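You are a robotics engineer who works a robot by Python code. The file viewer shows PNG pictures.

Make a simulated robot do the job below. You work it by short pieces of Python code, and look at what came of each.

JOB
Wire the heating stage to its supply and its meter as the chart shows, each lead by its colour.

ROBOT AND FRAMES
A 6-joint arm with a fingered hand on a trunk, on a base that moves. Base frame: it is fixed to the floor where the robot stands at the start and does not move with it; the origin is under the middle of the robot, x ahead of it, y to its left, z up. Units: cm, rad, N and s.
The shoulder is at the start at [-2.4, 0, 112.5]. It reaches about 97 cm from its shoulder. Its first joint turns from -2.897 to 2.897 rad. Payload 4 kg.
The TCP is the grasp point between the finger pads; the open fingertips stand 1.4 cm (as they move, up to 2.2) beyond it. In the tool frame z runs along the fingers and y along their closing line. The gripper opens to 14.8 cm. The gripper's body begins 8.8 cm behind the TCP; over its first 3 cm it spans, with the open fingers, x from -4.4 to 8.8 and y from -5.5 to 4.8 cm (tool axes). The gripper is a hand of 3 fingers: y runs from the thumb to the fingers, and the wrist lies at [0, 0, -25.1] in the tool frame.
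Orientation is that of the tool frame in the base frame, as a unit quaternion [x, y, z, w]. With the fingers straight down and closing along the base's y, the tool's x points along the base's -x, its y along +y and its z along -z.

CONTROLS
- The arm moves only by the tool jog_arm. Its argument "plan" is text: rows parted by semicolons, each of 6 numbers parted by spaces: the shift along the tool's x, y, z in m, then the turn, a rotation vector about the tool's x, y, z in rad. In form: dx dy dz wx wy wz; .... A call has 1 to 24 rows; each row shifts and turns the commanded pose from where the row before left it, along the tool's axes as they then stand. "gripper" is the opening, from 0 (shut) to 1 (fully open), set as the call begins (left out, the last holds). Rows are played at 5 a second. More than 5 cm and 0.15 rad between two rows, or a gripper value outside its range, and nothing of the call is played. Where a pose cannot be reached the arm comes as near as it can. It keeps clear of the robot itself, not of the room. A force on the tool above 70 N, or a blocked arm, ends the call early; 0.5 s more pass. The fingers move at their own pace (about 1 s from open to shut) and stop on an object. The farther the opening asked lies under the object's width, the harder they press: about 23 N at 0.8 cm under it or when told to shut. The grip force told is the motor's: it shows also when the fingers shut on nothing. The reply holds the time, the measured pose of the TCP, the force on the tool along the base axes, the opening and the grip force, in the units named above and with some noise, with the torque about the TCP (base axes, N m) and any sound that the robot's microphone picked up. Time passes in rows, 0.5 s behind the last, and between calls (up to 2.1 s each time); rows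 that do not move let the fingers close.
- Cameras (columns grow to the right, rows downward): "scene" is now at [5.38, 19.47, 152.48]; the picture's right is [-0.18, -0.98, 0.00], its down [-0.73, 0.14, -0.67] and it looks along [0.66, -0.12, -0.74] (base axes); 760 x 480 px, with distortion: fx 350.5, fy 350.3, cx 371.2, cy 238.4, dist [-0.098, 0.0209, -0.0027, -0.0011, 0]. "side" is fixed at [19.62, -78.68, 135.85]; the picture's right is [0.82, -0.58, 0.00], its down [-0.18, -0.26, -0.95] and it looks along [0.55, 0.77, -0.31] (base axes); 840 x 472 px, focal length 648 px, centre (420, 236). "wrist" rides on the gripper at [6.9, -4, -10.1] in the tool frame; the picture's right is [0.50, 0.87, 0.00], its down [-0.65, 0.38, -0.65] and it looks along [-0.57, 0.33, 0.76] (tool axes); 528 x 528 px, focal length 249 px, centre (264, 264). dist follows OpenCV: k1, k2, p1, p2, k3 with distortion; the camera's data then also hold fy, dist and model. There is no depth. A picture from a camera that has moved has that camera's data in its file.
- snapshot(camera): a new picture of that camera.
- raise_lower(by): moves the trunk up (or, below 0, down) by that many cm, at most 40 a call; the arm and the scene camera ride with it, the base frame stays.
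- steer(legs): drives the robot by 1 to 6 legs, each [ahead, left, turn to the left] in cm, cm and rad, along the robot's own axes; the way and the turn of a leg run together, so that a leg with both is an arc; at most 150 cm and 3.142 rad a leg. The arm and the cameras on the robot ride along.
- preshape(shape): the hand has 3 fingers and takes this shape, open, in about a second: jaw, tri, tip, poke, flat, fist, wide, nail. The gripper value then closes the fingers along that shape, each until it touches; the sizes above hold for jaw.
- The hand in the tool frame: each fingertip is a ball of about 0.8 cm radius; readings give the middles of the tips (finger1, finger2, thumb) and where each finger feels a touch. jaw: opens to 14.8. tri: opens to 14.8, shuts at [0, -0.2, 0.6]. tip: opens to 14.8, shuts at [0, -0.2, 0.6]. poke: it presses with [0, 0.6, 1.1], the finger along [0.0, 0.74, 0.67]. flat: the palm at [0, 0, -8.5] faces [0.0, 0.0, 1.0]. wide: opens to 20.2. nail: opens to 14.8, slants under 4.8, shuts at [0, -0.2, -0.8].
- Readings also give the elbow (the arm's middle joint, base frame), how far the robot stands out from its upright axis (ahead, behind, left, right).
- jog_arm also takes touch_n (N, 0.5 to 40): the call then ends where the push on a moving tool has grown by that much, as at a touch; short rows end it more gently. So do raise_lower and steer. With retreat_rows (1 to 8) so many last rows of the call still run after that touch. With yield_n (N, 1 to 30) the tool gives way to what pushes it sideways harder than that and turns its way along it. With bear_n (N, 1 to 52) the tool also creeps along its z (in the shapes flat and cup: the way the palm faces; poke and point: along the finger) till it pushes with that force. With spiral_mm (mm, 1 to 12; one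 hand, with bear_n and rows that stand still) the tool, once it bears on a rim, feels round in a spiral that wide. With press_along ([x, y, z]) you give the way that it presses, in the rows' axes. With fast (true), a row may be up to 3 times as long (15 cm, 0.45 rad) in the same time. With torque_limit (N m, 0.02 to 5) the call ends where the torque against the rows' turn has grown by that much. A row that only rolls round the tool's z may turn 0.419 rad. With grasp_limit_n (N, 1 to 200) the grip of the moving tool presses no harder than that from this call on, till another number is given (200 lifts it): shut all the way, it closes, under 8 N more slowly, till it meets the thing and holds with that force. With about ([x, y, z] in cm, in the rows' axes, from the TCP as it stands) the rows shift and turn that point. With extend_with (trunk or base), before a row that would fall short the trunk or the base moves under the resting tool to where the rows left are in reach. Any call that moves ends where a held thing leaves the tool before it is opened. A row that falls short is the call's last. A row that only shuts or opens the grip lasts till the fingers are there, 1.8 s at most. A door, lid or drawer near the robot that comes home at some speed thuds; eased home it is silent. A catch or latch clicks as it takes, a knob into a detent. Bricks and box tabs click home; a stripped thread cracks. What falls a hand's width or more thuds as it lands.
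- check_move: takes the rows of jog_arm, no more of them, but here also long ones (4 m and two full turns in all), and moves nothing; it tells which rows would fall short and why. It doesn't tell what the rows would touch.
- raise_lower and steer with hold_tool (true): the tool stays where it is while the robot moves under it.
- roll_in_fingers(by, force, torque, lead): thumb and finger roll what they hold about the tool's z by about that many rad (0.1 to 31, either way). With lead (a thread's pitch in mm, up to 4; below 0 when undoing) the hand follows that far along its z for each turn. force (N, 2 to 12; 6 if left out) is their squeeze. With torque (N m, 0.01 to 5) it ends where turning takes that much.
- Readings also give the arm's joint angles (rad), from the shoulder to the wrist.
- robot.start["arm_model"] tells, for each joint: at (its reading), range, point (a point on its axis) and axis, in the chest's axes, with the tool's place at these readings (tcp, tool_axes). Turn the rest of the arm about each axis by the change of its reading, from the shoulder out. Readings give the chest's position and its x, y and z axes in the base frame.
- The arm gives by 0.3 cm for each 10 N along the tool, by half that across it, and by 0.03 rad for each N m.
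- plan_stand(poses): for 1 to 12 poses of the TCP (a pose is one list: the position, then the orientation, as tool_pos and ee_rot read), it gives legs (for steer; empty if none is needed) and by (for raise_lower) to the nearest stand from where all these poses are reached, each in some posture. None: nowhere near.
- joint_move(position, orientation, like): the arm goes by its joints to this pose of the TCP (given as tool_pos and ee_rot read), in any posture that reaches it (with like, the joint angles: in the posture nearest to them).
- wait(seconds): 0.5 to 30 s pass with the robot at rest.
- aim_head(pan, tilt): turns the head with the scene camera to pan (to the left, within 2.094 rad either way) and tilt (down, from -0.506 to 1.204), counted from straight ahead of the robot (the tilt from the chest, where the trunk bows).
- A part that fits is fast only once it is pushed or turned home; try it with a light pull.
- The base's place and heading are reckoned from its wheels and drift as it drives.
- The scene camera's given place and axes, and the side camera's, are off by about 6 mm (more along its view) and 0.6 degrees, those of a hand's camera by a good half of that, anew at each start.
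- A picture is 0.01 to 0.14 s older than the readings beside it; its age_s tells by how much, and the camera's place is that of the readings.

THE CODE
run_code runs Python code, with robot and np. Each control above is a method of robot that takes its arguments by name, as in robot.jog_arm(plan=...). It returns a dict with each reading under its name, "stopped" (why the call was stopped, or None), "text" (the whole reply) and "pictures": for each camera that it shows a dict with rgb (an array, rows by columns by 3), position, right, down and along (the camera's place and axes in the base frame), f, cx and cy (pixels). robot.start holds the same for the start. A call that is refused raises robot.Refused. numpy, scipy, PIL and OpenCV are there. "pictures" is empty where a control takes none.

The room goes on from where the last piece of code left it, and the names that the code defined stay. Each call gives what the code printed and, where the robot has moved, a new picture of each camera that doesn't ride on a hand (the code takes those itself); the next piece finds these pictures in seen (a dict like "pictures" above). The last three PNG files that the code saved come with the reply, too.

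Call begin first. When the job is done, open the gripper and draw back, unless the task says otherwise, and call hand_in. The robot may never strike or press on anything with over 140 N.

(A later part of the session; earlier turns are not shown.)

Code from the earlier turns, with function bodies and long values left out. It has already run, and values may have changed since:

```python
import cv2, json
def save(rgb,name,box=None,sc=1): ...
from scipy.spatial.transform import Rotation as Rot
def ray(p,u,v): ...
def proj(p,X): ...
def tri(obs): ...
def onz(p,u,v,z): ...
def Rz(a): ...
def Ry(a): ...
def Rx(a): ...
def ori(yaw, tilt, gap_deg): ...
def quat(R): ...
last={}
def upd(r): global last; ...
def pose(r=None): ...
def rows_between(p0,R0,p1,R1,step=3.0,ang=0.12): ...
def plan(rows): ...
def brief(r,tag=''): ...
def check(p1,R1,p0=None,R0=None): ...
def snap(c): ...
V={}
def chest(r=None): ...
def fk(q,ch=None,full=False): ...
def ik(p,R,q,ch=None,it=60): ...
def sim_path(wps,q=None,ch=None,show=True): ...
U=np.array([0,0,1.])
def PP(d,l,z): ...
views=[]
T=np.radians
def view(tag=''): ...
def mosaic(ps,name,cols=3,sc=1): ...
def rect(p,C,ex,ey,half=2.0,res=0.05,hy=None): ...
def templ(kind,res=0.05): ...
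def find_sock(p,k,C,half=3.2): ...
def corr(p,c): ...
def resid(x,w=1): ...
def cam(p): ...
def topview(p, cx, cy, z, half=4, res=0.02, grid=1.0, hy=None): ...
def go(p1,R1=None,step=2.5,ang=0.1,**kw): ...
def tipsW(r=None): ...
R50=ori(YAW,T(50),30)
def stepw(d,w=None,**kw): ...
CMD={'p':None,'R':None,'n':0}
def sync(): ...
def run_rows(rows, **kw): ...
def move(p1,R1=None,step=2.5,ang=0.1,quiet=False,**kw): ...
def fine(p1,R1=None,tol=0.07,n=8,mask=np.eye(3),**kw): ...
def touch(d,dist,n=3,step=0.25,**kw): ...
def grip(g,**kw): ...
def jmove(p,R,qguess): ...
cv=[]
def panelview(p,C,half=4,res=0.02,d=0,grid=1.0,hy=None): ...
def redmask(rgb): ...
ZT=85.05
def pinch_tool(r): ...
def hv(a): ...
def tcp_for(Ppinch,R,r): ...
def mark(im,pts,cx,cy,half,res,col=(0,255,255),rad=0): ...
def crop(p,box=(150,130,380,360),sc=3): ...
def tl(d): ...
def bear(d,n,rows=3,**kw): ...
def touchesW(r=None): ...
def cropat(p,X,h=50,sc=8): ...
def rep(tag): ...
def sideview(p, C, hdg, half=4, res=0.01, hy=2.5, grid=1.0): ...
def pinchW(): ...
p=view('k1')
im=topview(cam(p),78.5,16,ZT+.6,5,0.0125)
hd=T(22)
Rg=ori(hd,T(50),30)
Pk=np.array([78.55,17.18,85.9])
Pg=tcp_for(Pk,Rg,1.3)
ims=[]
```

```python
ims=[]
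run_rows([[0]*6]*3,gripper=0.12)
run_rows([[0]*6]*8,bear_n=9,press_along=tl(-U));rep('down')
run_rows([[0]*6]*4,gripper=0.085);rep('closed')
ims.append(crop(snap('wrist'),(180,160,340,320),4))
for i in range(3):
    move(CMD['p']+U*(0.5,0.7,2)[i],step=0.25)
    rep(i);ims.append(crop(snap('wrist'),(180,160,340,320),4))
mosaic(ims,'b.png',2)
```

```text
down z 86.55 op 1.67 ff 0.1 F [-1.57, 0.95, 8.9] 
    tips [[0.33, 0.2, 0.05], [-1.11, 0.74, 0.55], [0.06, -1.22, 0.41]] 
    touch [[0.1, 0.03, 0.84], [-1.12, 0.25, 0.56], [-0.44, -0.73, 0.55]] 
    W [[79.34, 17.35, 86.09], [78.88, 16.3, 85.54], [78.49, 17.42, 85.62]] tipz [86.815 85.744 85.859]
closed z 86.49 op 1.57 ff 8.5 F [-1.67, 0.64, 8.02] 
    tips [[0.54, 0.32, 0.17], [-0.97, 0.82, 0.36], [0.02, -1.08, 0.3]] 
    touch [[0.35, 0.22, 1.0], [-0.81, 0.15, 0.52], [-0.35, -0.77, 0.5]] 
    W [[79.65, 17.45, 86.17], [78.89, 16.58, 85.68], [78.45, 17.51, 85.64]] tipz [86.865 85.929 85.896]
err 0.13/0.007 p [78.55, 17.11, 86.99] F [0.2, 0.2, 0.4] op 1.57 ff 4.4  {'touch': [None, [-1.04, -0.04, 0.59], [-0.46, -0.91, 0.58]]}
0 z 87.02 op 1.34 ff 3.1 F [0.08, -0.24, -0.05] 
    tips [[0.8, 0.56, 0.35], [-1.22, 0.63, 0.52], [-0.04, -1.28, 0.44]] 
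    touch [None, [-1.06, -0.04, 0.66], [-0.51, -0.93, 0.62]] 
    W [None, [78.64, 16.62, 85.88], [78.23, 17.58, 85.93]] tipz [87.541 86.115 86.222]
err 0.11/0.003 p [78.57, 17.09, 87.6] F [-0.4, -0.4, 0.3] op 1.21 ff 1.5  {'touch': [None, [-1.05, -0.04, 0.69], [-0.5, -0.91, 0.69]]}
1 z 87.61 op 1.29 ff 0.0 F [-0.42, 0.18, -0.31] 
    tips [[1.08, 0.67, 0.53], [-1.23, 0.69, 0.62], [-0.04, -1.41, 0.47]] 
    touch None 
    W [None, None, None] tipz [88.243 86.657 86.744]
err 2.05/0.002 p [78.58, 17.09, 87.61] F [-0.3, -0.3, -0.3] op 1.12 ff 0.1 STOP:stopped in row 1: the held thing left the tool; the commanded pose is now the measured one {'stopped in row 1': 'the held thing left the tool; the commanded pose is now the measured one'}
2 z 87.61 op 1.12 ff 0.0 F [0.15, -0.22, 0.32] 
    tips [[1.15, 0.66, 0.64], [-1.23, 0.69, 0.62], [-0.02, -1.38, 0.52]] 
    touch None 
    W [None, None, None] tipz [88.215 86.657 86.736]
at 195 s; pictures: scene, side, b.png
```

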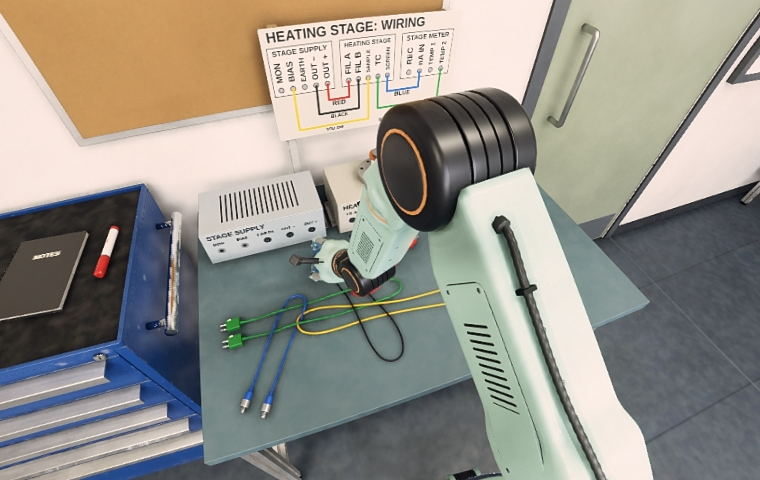

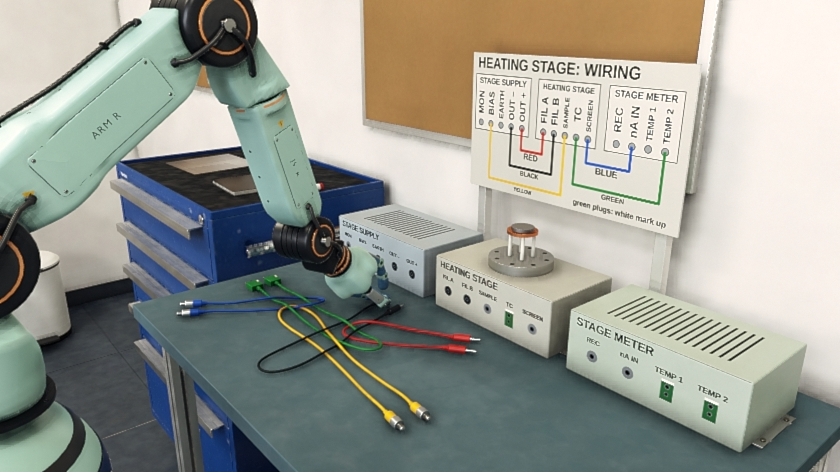

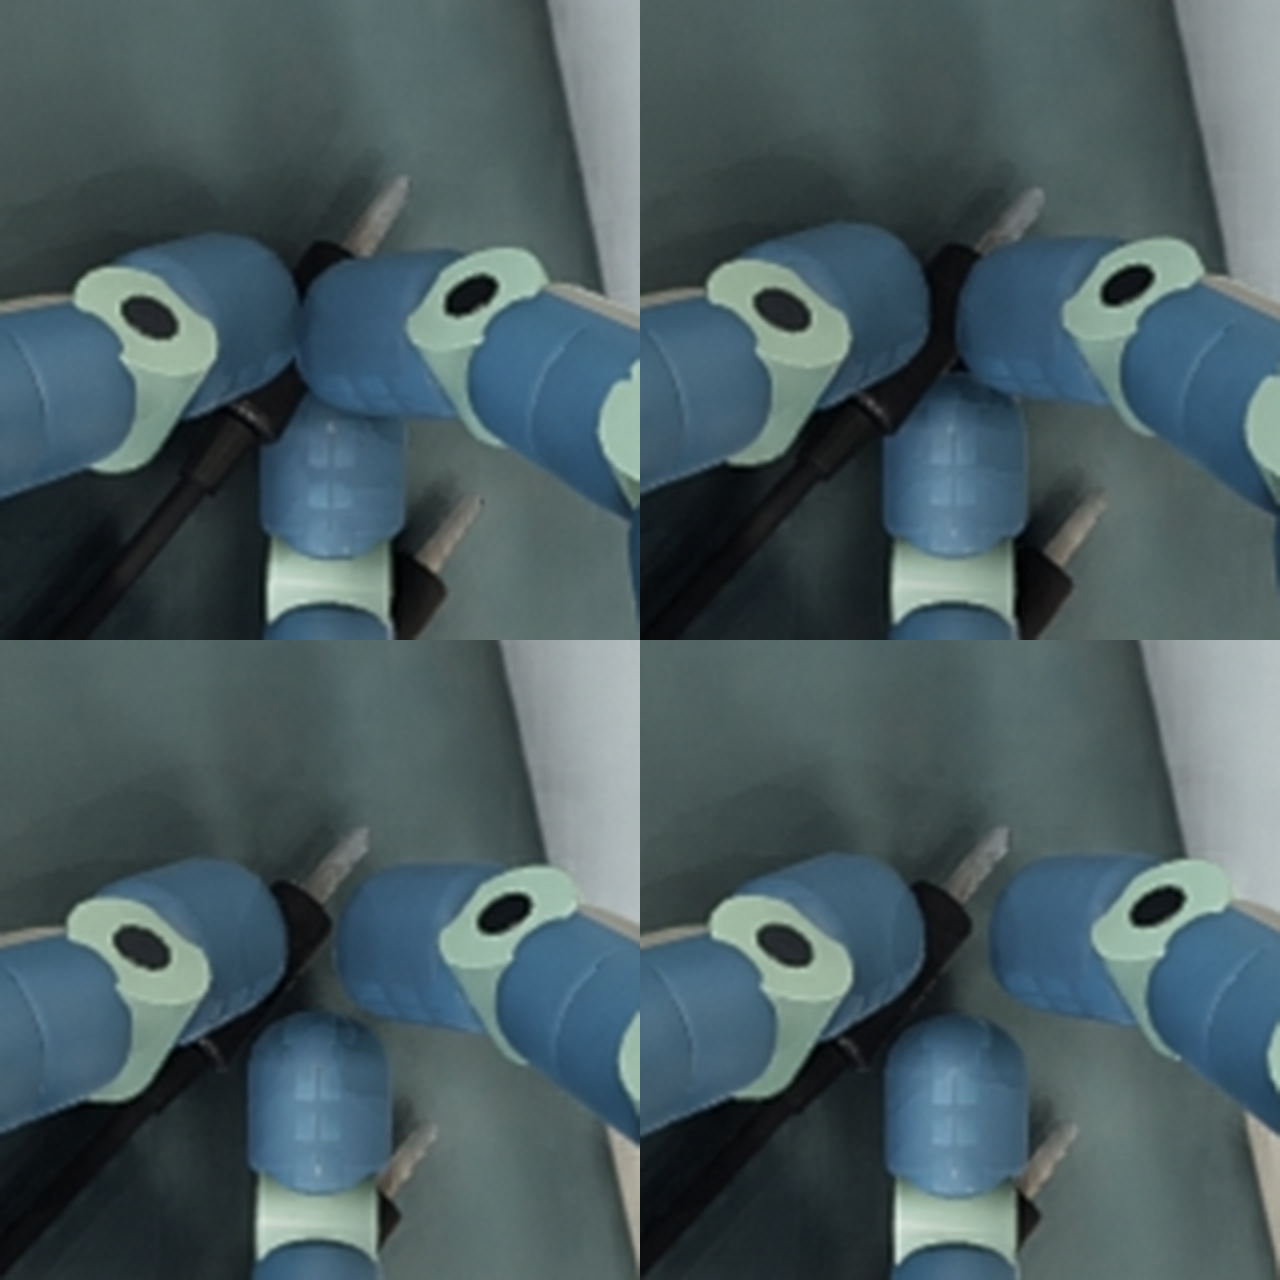

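```python
ims=[]
grip(0.16)
move(Pg+U*0.7,Rg)
run_rows([[0]*6]*10,bear_n=6,press_along=tl(-U));rep('down')
run_rows([[0]*6]*3,gripper=0.115)
run_rows([[0]*6]*8,bear_n=11,press_along=tl(-U));rep('down')
run_rows([[0]*6]*4,gripper=0.065);rep('closed')
ims.append(crop(snap('wrist'),(180,160,340,320),4))
for i in range(3):
    move(CMD['p']+U*(0.6,0.7,2)[i],step=0.25)
    rep(i);ims.append(crop(snap('wrist'),(180,160,340,320),4))
mosaic(ims,'b.png',2)
```

```text
grip p [78.57, 17.09, 87.61] F [-0.3, 0.6, -1.0] op 2.27 ff 0.0  {'mean force': [0.27, -0.09, -0.19]}
   tips [[1.64, 0.96, 0.54], [-1.77, 0.96, 0.62], [0.01, -2.02, 0.66]]
err 0.24/0.004 p [78.46, 16.96, 87.49] F [-0.2, 0.5, -0.2] op 2.29 ff 0.1  
down z 87.07 op 2.40 ff 0.0 F [-0.68, -0.18, 6.82] 
    tips [[1.69, 1.04, 0.53], [-1.77, 0.96, 0.62], [0.0, -1.93, 0.54]] 
    touch [None, None, [-0.5, -2.0, 1.38]] 
    W [None, None, [78.11, 18.42, 85.09]] tipz [88.26  85.86  85.986]
down z 86.70 op 1.50 ff 0.6 F [-1.43, 1.24, 10.75] 
    tips [[1.2, 0.65, 0.49], [-1.05, 0.95, 0.44], [-0.07, -1.23, 0.39]] 
    touch [None, [-0.98, 0.28, 0.62], [-0.48, -1.17, 1.33]] 
    W [None, [78.81, 16.24, 85.76], [78.58, 17.77, 85.08]] tipz [87.439 86.085 85.931]
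closed z 86.60 op 1.29 ff 4.8 F [-0.23, 0.95, 9.26] 
    tips [[0.57, 0.28, 0.26], [-0.65, 0.99, 0.36], [0.03, -1.11, 0.44]] 
    touch [None, [-0.55, 0.41, 0.53], [-0.44, -0.83, 0.75]] 
    W [None, [79.03, 16.58, 86.05], [78.45, 17.56, 85.51]] tipz [86.923 86.318 85.912]
err 0.64/0.007 p [78.48, 16.93, 86.66] F [-0.6, -0.2, 1.1] op 1.15 ff 3.8  {'touch': [None, [-0.81, 0.42, 0.56], [-0.44, -0.73, 0.73]]}
0 z 86.69 op 1.05 ff 2.7 F [0.13, -0.17, 0.67] 
    tips [[0.73, 0.38, 0.39], [-0.87, 0.78, 0.47], [0.01, -1.23, 0.48]] 
    touch [None, [-0.8, 0.24, 0.67], [-0.39, -0.71, 0.75]] 
    W [None, [78.83, 16.42, 85.82], [78.43, 17.37, 85.68]] tipz [87.07  86.11  85.916]
err 0.19/0.005 p [78.61, 16.98, 87.54] F [-0.9, -0.2, 0.4] op 0.89 ff 0.1 STOP:stopped in row 3: the held thing left the tool; the commanded pose is now the measured one {'stopped in row 3': 'the held thing left the tool; the commanded pose is now the measured one'}
1 z 87.54 op 0.89 ff 0.1 F [0.02, 0.02, -0.31] 
    tips [[1.09, 0.59, 0.66], [-1.11, 0.6, 0.64], [-0.02, -1.26, 0.59]] 
    touch None 
    W [None, None, None] tipz [88.063 86.623 86.664]
err 0.13/0.000 p [78.57, 16.96, 89.42] F [-0.7, -0.8, 0.6] op 0.88 ff 0.0  
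2 z 89.43 op 0.88 ff 0.0 F [-0.13, -0.09, 0.37] 
    tips [[1.09, 0.59, 0.66], [-1.11, 0.6, 0.64], [-0.02, -1.26, 0.59]] 
    touch None 
    W [None, None, None] tipz [89.953 88.513 88.554]
at 211 s; pictures: scene, side, b.png
```

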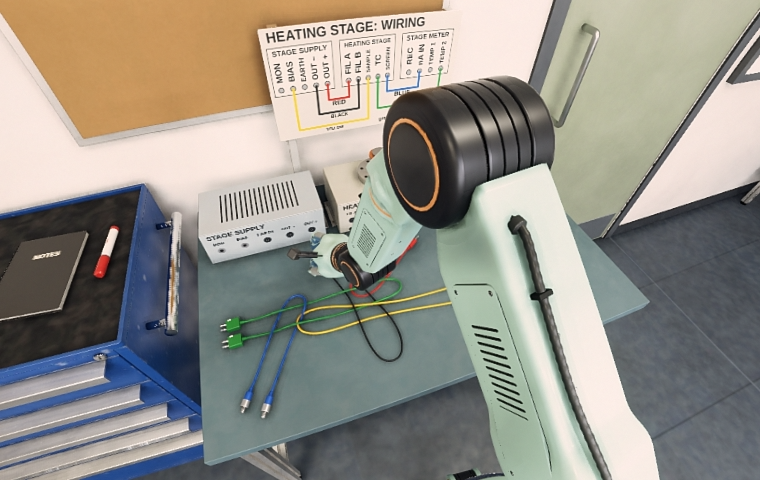

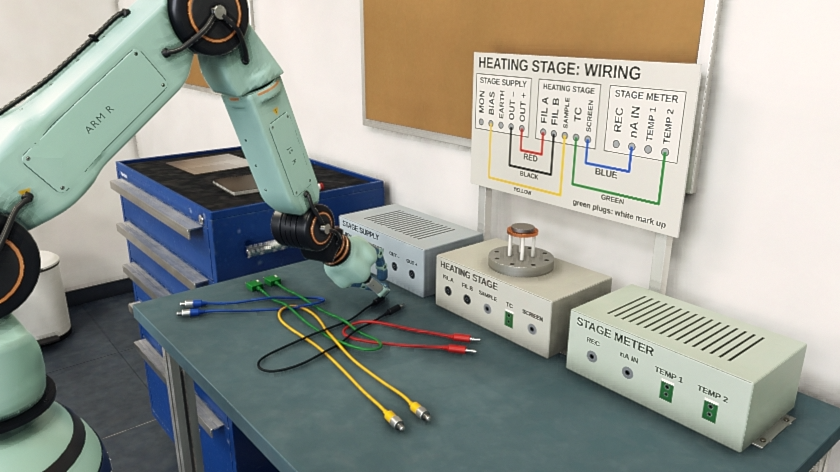

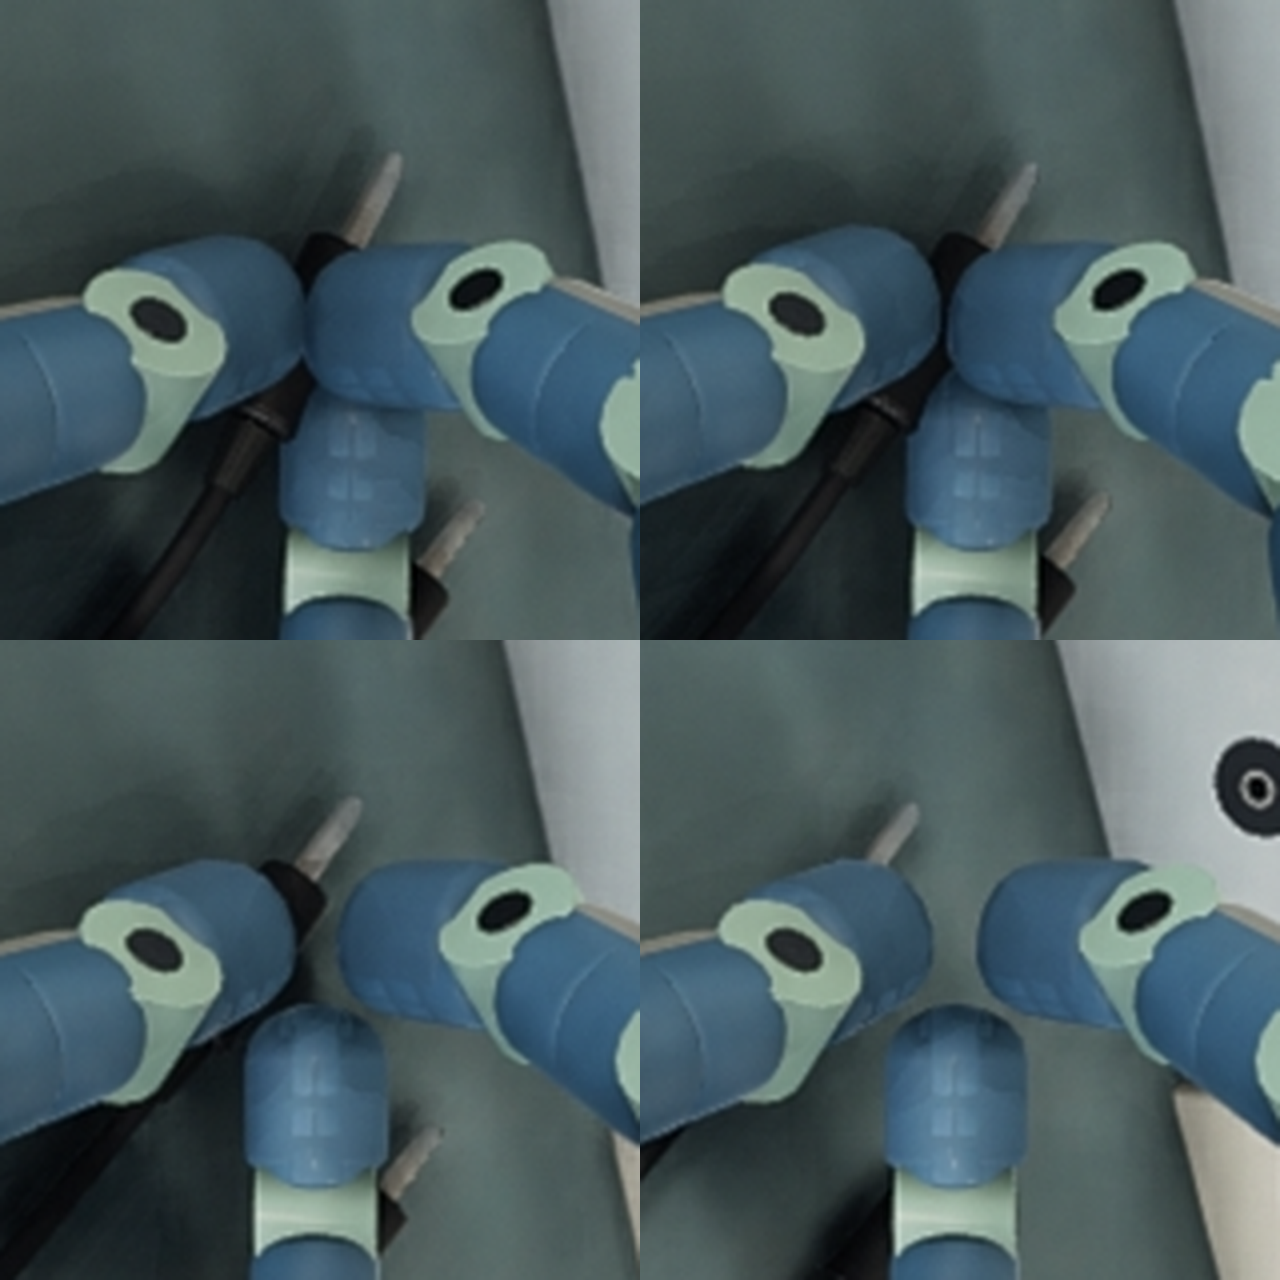

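```python
move(CMD['p']+U*10-hv(hd)*3,gripper=0.2)
print(sim_path([([72,-25,103],R50)]))
move([72,-25,103],R50)
RV=ori(0,0,90)
jmove([64,-32,100],RV,[0.6,0.5,0,1.6,0,0.9,0.3])
```

```text
err 0.10/0.002 p [75.79, 15.94, 99.49] F [-0.1, -0.9, -0.3] op 2.9 ff 0.0  
  -> [ 72. -25. 103.] q [ 0.659  0.356  2.032 -1.406 -0.605  1.962] min|j6| 0.38 margin 0.34 jump 0.04 e 0.0000
(True, array([ 0.659,  0.356,  0.   ,  2.032, -1.406, -0.605,  1.962]))
err 0.14/0.008 p [71.96, -24.96, 102.87] F [-1.5, 0.0, -0.7] op 2.9 ff 0.1  
like [ 0.625  0.521  0.     1.512  0.092  1.002 -0.67 ] 1.4642776181205935e-07
 p [63.97, -32.05, 99.95] F [-0.6, -0.8, -0.7] op 2.91 ff 0.0  
[0.625, 0.525, 0.0, 1.504, 0.089, 1.009, -0.667]
at 219 s; pictures: scene, side
```

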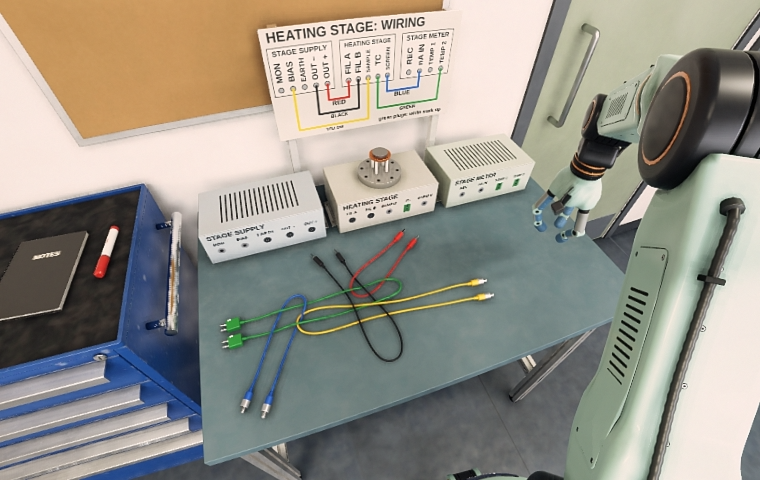

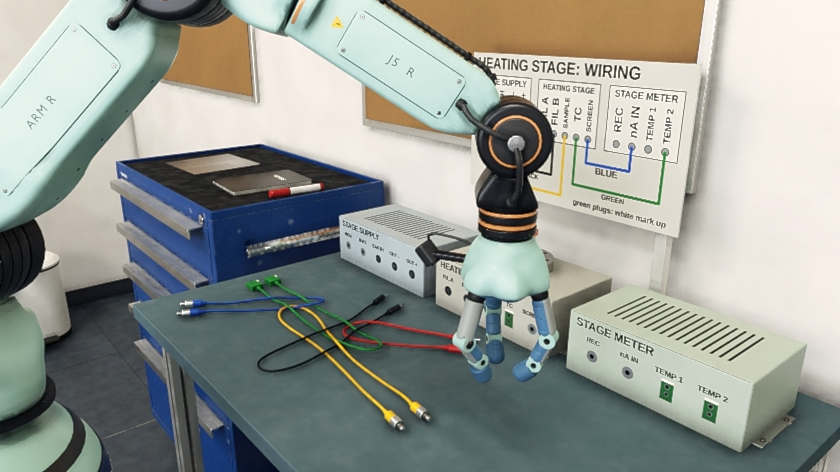

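```python
FA=[30,150,270]
def fframe(i):
    a=T(FA[i]);return np.array([[np.cos(a),np.sin(a),0],[-np.sin(a),np.cos(a),0],[0,0,1]])
PR=[]
def probe(R,xy=(64,-32),n=3):
    tips=np.array(last['fingertips'])@R.T
    z0=ZT-tips[:,2].min()+2.2
    move([xy[0],xy[1],max(z0+1,pose()[0][2])],R,quiet=True)
    move([xy[0],xy[1],z0],R,quiet=True)
    run_rows(rows_between(CMD['p'],R,CMD['p']-U*2,R,0.2),touch_n=2.5)
    run_rows([[0]*6]*5,bear_n=n,press_along=tl(-U))
    acc=[upd(robot.wait(seconds=0.5)) for _ in range(2)]
    r=last;p,Rm=pose();dn=Rm.T@(-U)
    for i in range(3):
        ts=[a['touch'][i] for a in acc if a.get('touch') and a['touch'][i]]
        if ts:
            t=np.mean(ts,0);m=np.mean([a['fingertips'][i] for a in acc],0);F=fframe(i)
            print('  ',r['shape'],'finger',i,'dir',F@dn,'mid',F@m,'offs',F@(t-m),'supp %.2f'%((t-m)@dn),'zW %.2f'%(p+Rm@t)[2])
            PR.append((r['shape'],i,F@dn,F@m,F@(t-m)))
    move(CMD['p']+U*2,quiet=True)
def lean(R,ang_deg,tilt):
    # lower the side of the hand at tool angle ang_deg
    a=T(ang_deg);ax=np.array([np.sin(a),-np.cos(a),0])
    return R@Rot.from_rotvec(ax*T(tilt)).as_matrix()
import io,contextlib
_brief=brief
def brief(r,tag=''):
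    st=r['stopped']
    if st: st=st.split(';')[0]
    ex={k:r[k] for k in r if k not in ('stopped','text','t','tool_pos','ee_rot','force','wrist_torque','opening','finger_force','shape','fingertips','joint angles','elbow','trunk travel left (down, up)','robot x, y, heading','stands out','chest position','chest axes','head pan, tilt','pictures',"joints allow a turn about the tool's z of") and not k.startswith('stopped in')}
    print(tag,'p',r['tool_pos'],'F',r['force'],'op',r['opening'],'ff',r['finger_force'],'STOP:'+st if st else '',ex if ex else '')
for sh in ('jaw','nail'):
    upd(robot.preshape(shape=sh));sync();grip(0.13)
    for ang,tilt in [(0,0),(30,12),(150,12),(270,12),(210,25),(330,25)]:
        print(sh,ang,tilt)
        probe(lean(RV,ang,tilt))
    move([64,-32,95],RV)
```

```text
grip p [63.97, -32.05, 99.97] F [0.2, 0.8, -0.2] op 1.93 ff 0.2  {'mean force': [0.07, -0.12, 0.09]}
   tips [[1.5, 0.89, 0.62], [-1.46, 0.87, 0.52], [0.05, -1.79, 0.65]]
jaw 0 0
   jaw finger 2 dir [0.003 0.    1.   ] mid [ 1.71 -0.03  0.65] offs [ 0.235 -0.01   0.9  ] supp 0.90 zW 84.96
jaw 30 12
   jaw finger 0 dir [0.207 0.002 0.978] mid [ 1.715 -0.09   0.53 ] offs [-0.153  0.244  0.945] supp 0.89 zW 85.17
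jaw 150 12
   jaw finger 1 dir [0.205 0.003 0.979] mid [1.715 0.09  0.57 ] offs [-0.217 -0.004  0.945] supp 0.88 zW 84.99
jaw 270 12
   jaw finger 2 dir [ 0.203 -0.003  0.979] mid [ 1.65 -0.02  0.58] offs [ 0.17  -0.085  0.915] supp 0.93 zW 84.95
jaw 210 25
   jaw finger 2 dir [ 0.212 -0.362  0.908] mid [ 1.7  -0.03  0.67] offs [ 0.14 -0.44  0.83] supp 0.94 zW 84.98
jaw 330 25
   jaw finger 2 dir [0.211 0.366 0.906] mid [1.61 0.   0.51] offs [0.175 0.46  0.9  ] supp 1.02 zW 85.23
err 0.24/0.003 p [64.06, -31.82, 94.86] F [0.1, -0.6, 0.7] op 1.88 ff 0.1  
grip p [64.05, -31.83, 94.84] F [0.4, 0.5, 0.3] op 1.88 ff 0.1  {'mean force': [-0.03, 0.03, -0.1]}
   tips [[1.37, 0.91, -0.76], [-1.47, 0.9, -0.79], [0.03, -1.81, -0.82]]
nail 0 0
   nail finger 0 dir [ 0.002 -0.001  1.   ] mid [ 1.74   0.034 -0.85 ] offs [-0.162 -0.051  0.89 ] supp 0.89 zW 85.02
   nail finger 1 dir [-0.002 -0.001  1.   ] mid [ 1.708 -0.018 -0.83 ] offs [-0.138  0.019  0.83 ] supp 0.83 zW 85.06
   nail finger 2 dir [0.    0.003 1.   ] mid [ 1.78   0.005 -0.825] offs [-0.06   0.045  0.795] supp 0.80 zW 85.09
nail 30 12
   nail finger 0 dir [ 0.202 -0.001  0.979] mid [ 1.714 -0.112 -0.865] offs [0.203 0.091 0.81 ] supp 0.83 zW 85.02
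nail 150 12
   nail finger 1 dir [ 0.208 -0.002  0.978] mid [ 1.722 -0.103 -0.77 ] offs [0.216 0.067 0.65 ] supp 0.68 zW 85.05
nail 270 12
   nail finger 2 dir [0.209 0.004 0.978] mid [ 1.8  -0.03 -0.79] offs [0.21  0.09  0.735] supp 0.76 zW 85.07
nail 210 25
   nail finger 1 dir [0.211 0.364 0.907] mid [ 1.765 -0.078 -0.86 ] offs [0.24  0.595 0.73 ] supp 0.93 zW 85.09
   nail finger 2 dir [ 0.21  -0.365  0.907] mid [ 1.79 -0.02 -0.86] offs [ 0.285 -0.51   0.745] supp 0.92 zW 85.06
nail 330 25
   nail finger 0 dir [ 0.211 -0.366  0.906] mid [ 1.77   0.006 -0.83 ] offs [ 0.32  -0.525  0.755] supp 0.94 zW 84.91
   nail finger 2 dir [0.211 0.366 0.906] mid [ 1.65 -0.01 -0.8 ] offs [0.445 0.56  0.705] supp 0.94 zW 84.91
err 0.20/0.003 p [64.19, -32.05, 95.05] F [0.0, -0.5, -0.1] op 2.03 ff 0.1
at 317 s; pictures: scene, side
```

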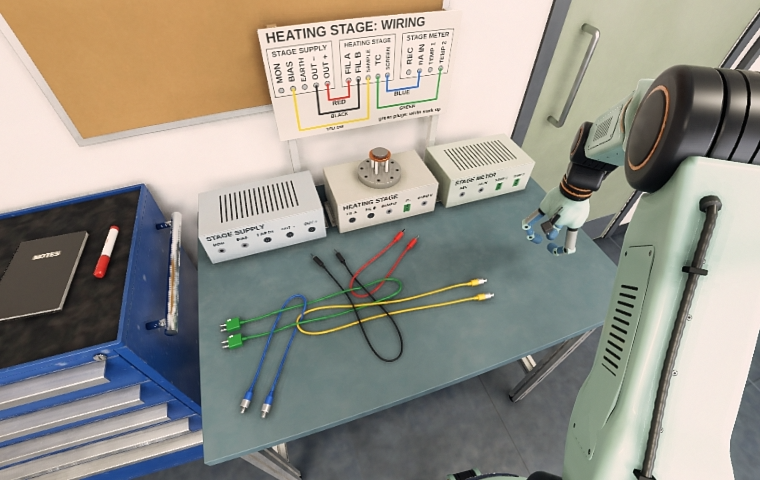

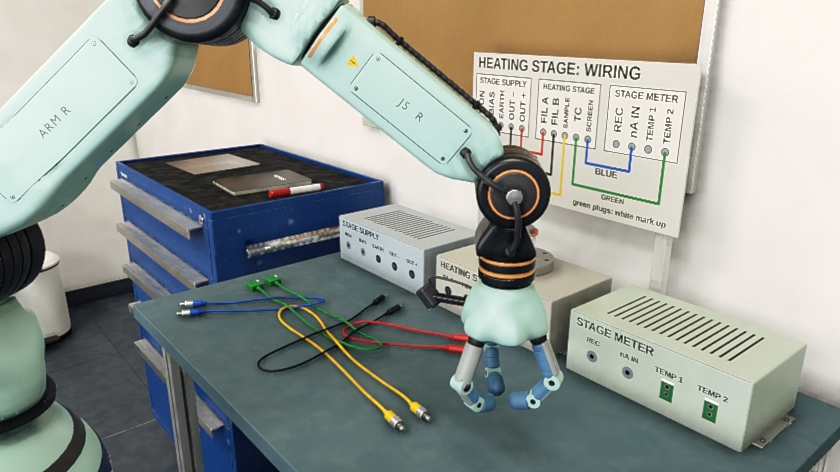

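```python
ZT=85.03
upd(robot.preshape(shape='jaw'));sync()
move([66,-30,103],RV,gripper=0.4)
jmove([72,-25,103],R50,[0.659,0.356,0,2.032,-1.406,-0.605,1.962])
print(sim_path([([75,16,98],Rg),([75.6,16.2,91],Rg)]))
move([75,16,98],Rg);move([75.6,16.2,91],Rg)
p=view('k1')
save(topview(cam(p),78.5,16,ZT+.58,5,0.0125),'a.png')
```

```text
err 0.23/0.007 p [66.06, -30.0, 102.78] F [0.2, -0.4, 1.0] op 7.87 ff 0.0  
like [ 0.659  0.355  0.     2.033 -1.406 -0.605  1.962] 3.6018049848602686e-07
 p [71.98, -24.98, 103.01] F [1.1, -0.2, -0.2] op 5.91 ff 0.2  
[0.66, 0.356, 0.0, 2.035, -1.396, -0.606, 1.95]
  -> [75. 16. 98.] q [-0.224  0.382  2.166 -0.263 -0.412  1.162] min|j6| 0.41 margin 0.32 jump 0.04 e 0.0000
  -> [75.6 16.2 91. ] q [-0.221  0.566  2.134 -0.203 -0.561  1.091] min|j6| 0.44 margin 0.40 jump 0.04 e 0.0000
(True, array([-0.221,  0.566,  0.   ,  2.134, -0.203, -0.561,  1.091]))
err 0.36/0.007 p [75.05, 16.22, 98.28] F [-0.5, 0.2, -0.4] op 5.91 ff 0.0  
err 0.20/0.008 p [75.61, 16.0, 91.04] F [0.0, 0.4, -1.0] op 5.91 ff 0.1
at 327 s; pictures: scene, side, a.png
```

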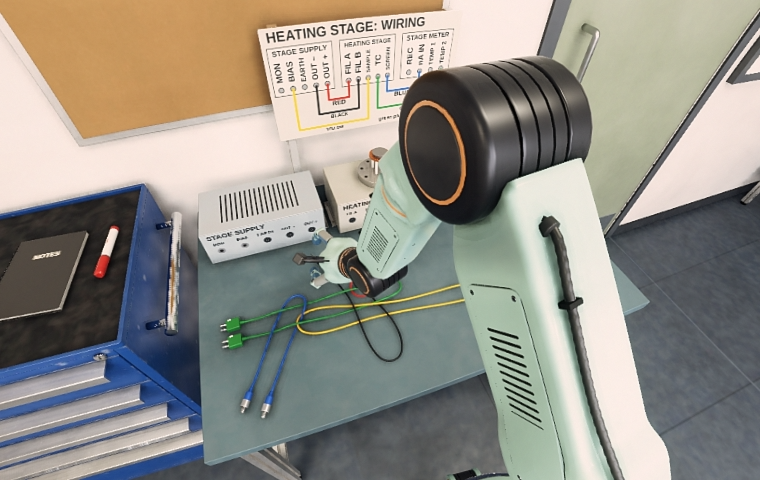

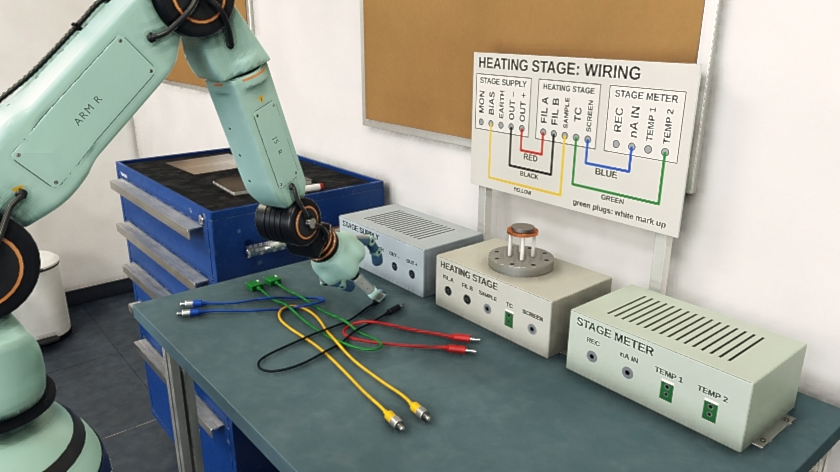

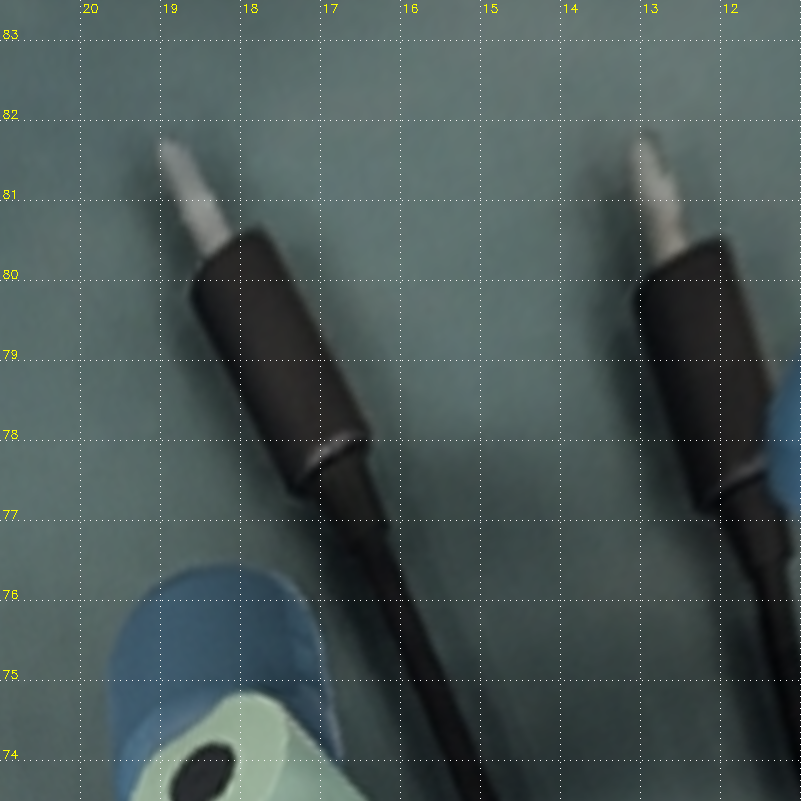

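```python
def gori(hd,tilt=50,roll=3,g=30): return Rot.from_rotvec(hv(hd)*T(roll)).as_matrix()@ori(hd,T(tilt),g)
hd=T(25.6);Rg=gori(hd)
Pk=np.array([78.45,17.29,85.9]);Pg=tcp_for(Pk,Rg,1.3)
ims=[]
move(Pg+U*3,Rg,gripper=0.17)
move(Pg+U*0.8,Rg);fine(Pg+U*0.8,Rg,tol=0.08,mask=np.diag([1,1,0]))
run_rows([[0]*6]*12,bear_n=3,press_along=tl(-U));rep('down')
run_rows([[0]*6]*3,gripper=0.125)
run_rows([[0]*6]*8,bear_n=7,press_along=tl(-U));rep('down')
ims.append(crop(snap('wrist'),(180,160,340,320),4))
run_rows([[0]*6]*8,gripper=0.05,grasp_limit_n=5,bear_n=5,press_along=tl(-U));rep('closed')
ims.append(crop(snap('wrist'),(180,160,340,320),4))
for i in range(2):
    move(CMD['p']+U*(0.9,1.5)[i],step=0.3)
    rep(i);ims.append(crop(snap('wrist'),(180,160,340,320),4))
mosaic(ims,'b.png',2)
```

```text
err 0.18/0.001 p [78.59, 17.17, 89.85] F [0.3, -0.2, 0.4] op 2.89 ff 0.1  
err 0.18/0.002 p [78.44, 17.07, 87.51] F [0.6, -0.6, 0.4] op 2.54 ff 0.2  
fine 2 [ 0.054 -0.028  0.12 ]
down z 87.03 op 2.56 ff 0.1 F [0.17, 0.46, 2.7] 
    tips [[1.83, 1.0, 0.58], [-1.81, 0.99, 0.55], [0.01, -1.99, 0.6]] 
    touch [None, [-2.44, 0.91, 1.01], None] 
    W [None, [78.94, 15.32, 85.02], None] tipz [88.259 85.772 85.972]
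down z 86.63 op 1.48 ff 0.3 F [-2.03, 1.36, 7.96] 
    tips [[1.34, 0.82, 0.53], [-1.24, 0.91, 0.53], [0.1, -1.45, 0.41]] 
    touch [None, [-1.77, 0.67, 0.91], [-0.55, -1.38, 1.25]] 
    W [None, [78.95, 16.01, 85.05], [78.17, 18.29, 84.99]] tipz [87.495 85.741 85.948]
closed z 86.70 op 1.34 ff 5.0 F [-1.29, 0.88, 5.6] 
    tips [[0.66, 0.39, 0.19], [-0.98, 0.78, 0.43], [0.0, -1.23, 0.49]] 
    touch [None, [-0.89, 0.15, 0.63], [-0.42, -1.04, 0.94]] 
    W [None, [78.74, 16.78, 85.73], [78.29, 17.99, 85.46]] tipz [87.166 86.013 85.97 ]
err 0.30/0.002 p [78.53, 17.32, 87.32] F [0.2, -0.1, 0.1] op 1.21 ff 2.7  {'touch': [None, [-1.01, 0.11, 0.64], [-0.56, -0.89, 0.77]]}
0 z 87.34 op 1.09 ff 2.9 F [0.24, 0.05, -0.18] 
    tips [[0.69, 0.47, 0.37], [-1.08, 0.71, 0.42], [0.09, -1.18, 0.67]] 
    touch [None, [-0.95, 0.17, 0.74], [-0.44, -0.9, 0.62]] 
    W [None, [78.87, 16.85, 86.27], [78.23, 17.85, 86.33]] tipz [87.738 86.568 86.572]
err 0.18/0.001 p [78.6, 17.14, 88.91] F [-0.7, -1.0, 0.2] op 1.08 ff 2.9  {'touch': [None, [-0.97, 0.17, 0.71], [-0.42, -0.96, 0.63]]}
1 z 88.91 op 1.08 ff 2.8 F [0.04, 0.22, 0.09] 
    tips [[0.69, 0.47, 0.37], [-1.08, 0.71, 0.42], [0.09, -1.18, 0.67]] 
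    touch [None, [-1.02, 0.17, 0.72], [-0.45, -0.93, 0.71]] 
    W [None, [78.92, 16.6, 87.8], [78.34, 17.7, 87.83]] tipz [89.308 88.138 88.142]
at 342 s; pictures: scene, side, b.png
```

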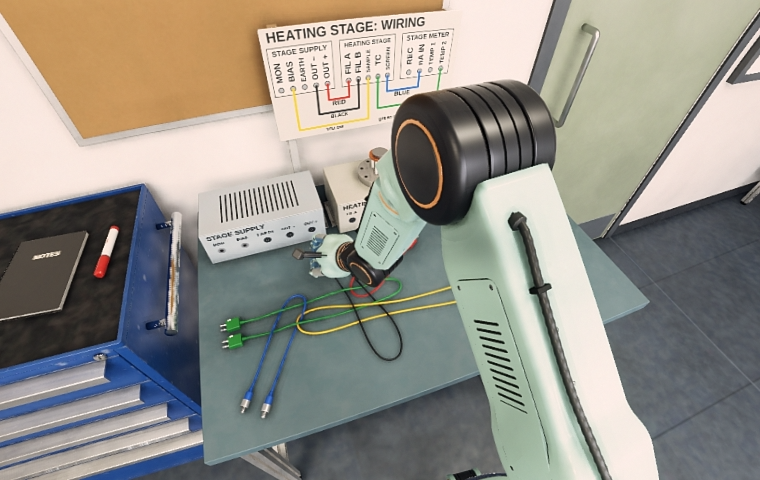

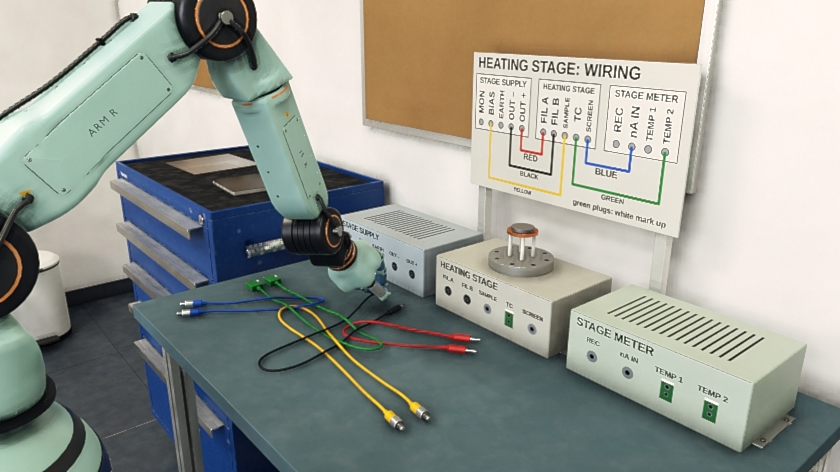

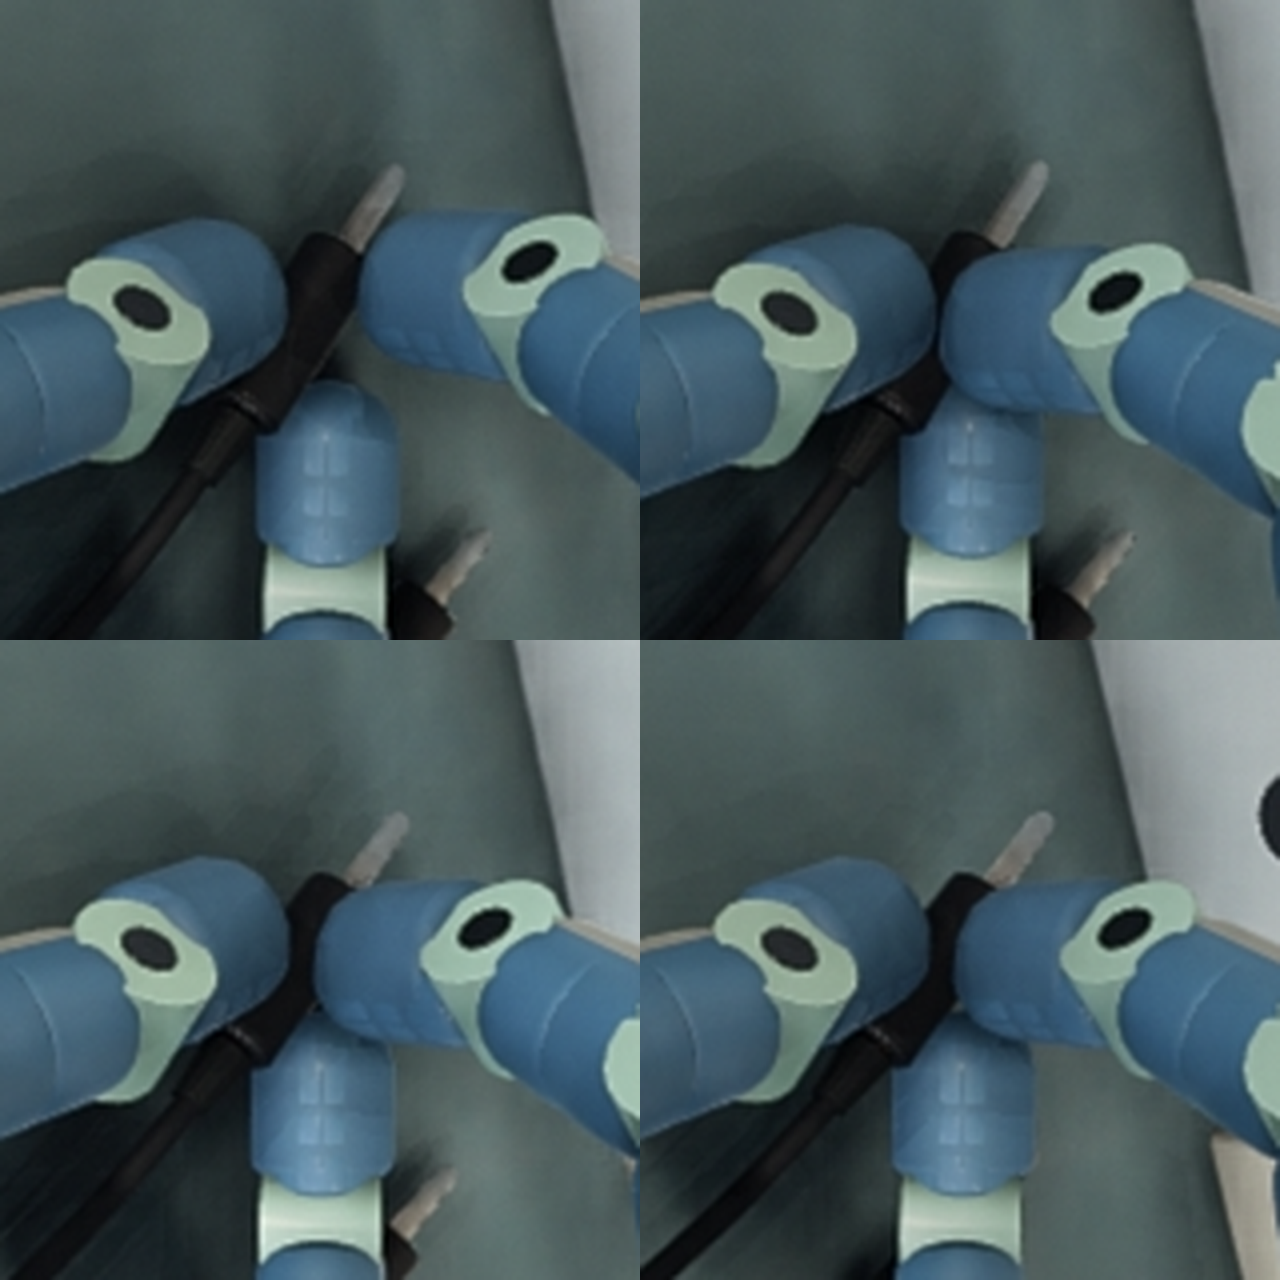

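```python
# camera in the tool frame (calibrated)
Ms=[];ts=[]
for p in views:
    c=cam(p);tp,tR=p['tool']
    Ms.append(tR.T@np.array([c['right'],c['down'],c['along']]).T);ts.append(tR.T@(c['position']-tp))
CM=Rot.from_matrix(np.array(Ms)).mean().as_matrix();CT=np.mean(ts,0)
print(CT,np.std(ts,0),CM)
def tcam(p):
    return dict(rgb=p['rgb'],position=CT,right=CM[:,0],down=CM[:,1],along=CM[:,2],f=p['f'],cx=p['cx'],cy=p['cy'])
# profiles: list of segments, each a list of (s, radius); s from the front face, + toward the pin tip
PROF={'b':[[(0,.2),(1.25,.2),(1.42,.14),(1.5,.05)],[(-3.0,.55),(0,.55)],[(-4.0,.28),(-3.0,.36)]],
      'c':[[(0,.35),(0.9,.35),(1.0,.25)],[(-1.35,.75),(0,.75)],[(-3.0,.73),(-1.35,.73)],[(-4.0,.3),(-3.0,.42)]]}
def outline(c,F,a,kind):
    a=a/np.linalg.norm(a);e1=np.cross(a,[0.3,0.2,1]);e1/=np.linalg.norm(e1);e2=np.cross(a,e1)
    th=np.linspace(0,2*np.pi,32,endpoint=False);ring=np.outer(np.cos(th),e1)+np.outer(np.sin(th),e2)
    out=[]
    for seg in PROF[kind]:
        uv=proj(c,np.vstack([F+a*s_+ring*r_ for s_,r_ in seg])).astype(np.float32)
        out.append(cv2.convexHull(uv)[:,0])
    return out
def zoom(p,uv,h=40,sc=10,gamma=1.0):
    u0,v0=int(uv[0])-h,int(uv[1])-h
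    im=crop(p,(u0,v0,u0+2*h,v0+2*h),sc).copy()
    if gamma!=1: im=(255*(im/255.)**gamma).astype(np.uint8)
    return im,(lambda q:(np.array(q)-[u0,v0]+0.5)*sc-0.5),(lambda q:(np.array(q,float)+0.5)/sc-0.5+[u0,v0])
def draw(im,f,polys,col=(255,255,0)):
    for q in polys: cv2.polylines(im,[np.round(f(q)).astype(np.int32)],True,col,1,cv2.LINE_AA)
    return im
pk1=[v for v in views if v['tag']=='k1'][-1]
ims=[]
for p,F,hh in [(pk1,np.array([80.17,18.15,ZT+.56]),25.6),(cv[1],np.array([78.42,17.15,ZT+.56]),20.4),(V['k0'],np.array([78.42,17.15,ZT+.56]),20.4)]:
    c=cam(p);im,f,_=zoom(p,proj(c,F-hv(T(hh))*1.2),h=int(700/np.linalg.norm(F-c['position'])),sc=8,gamma=0.7)
    draw(im,f,outline(c,F,hv(T(hh)),'b'));ims.append(cv2.resize(im,(600,600)))
mosaic(ims,'a.png',3)
ph=view('hold')
im,f,inv=zoom(ph,(250,240),h=60,sc=8,gamma=0.7);save(im,'b.png')
```

```text
[  7.127  -3.774 -10.237] [0.088 0.088 0.081] [[ 0.504 -0.651 -0.568]
 [ 0.864  0.384  0.326]
 [ 0.005 -0.655  0.756]]
at 343 s; pictures: scene, side, a.png, b.png
```

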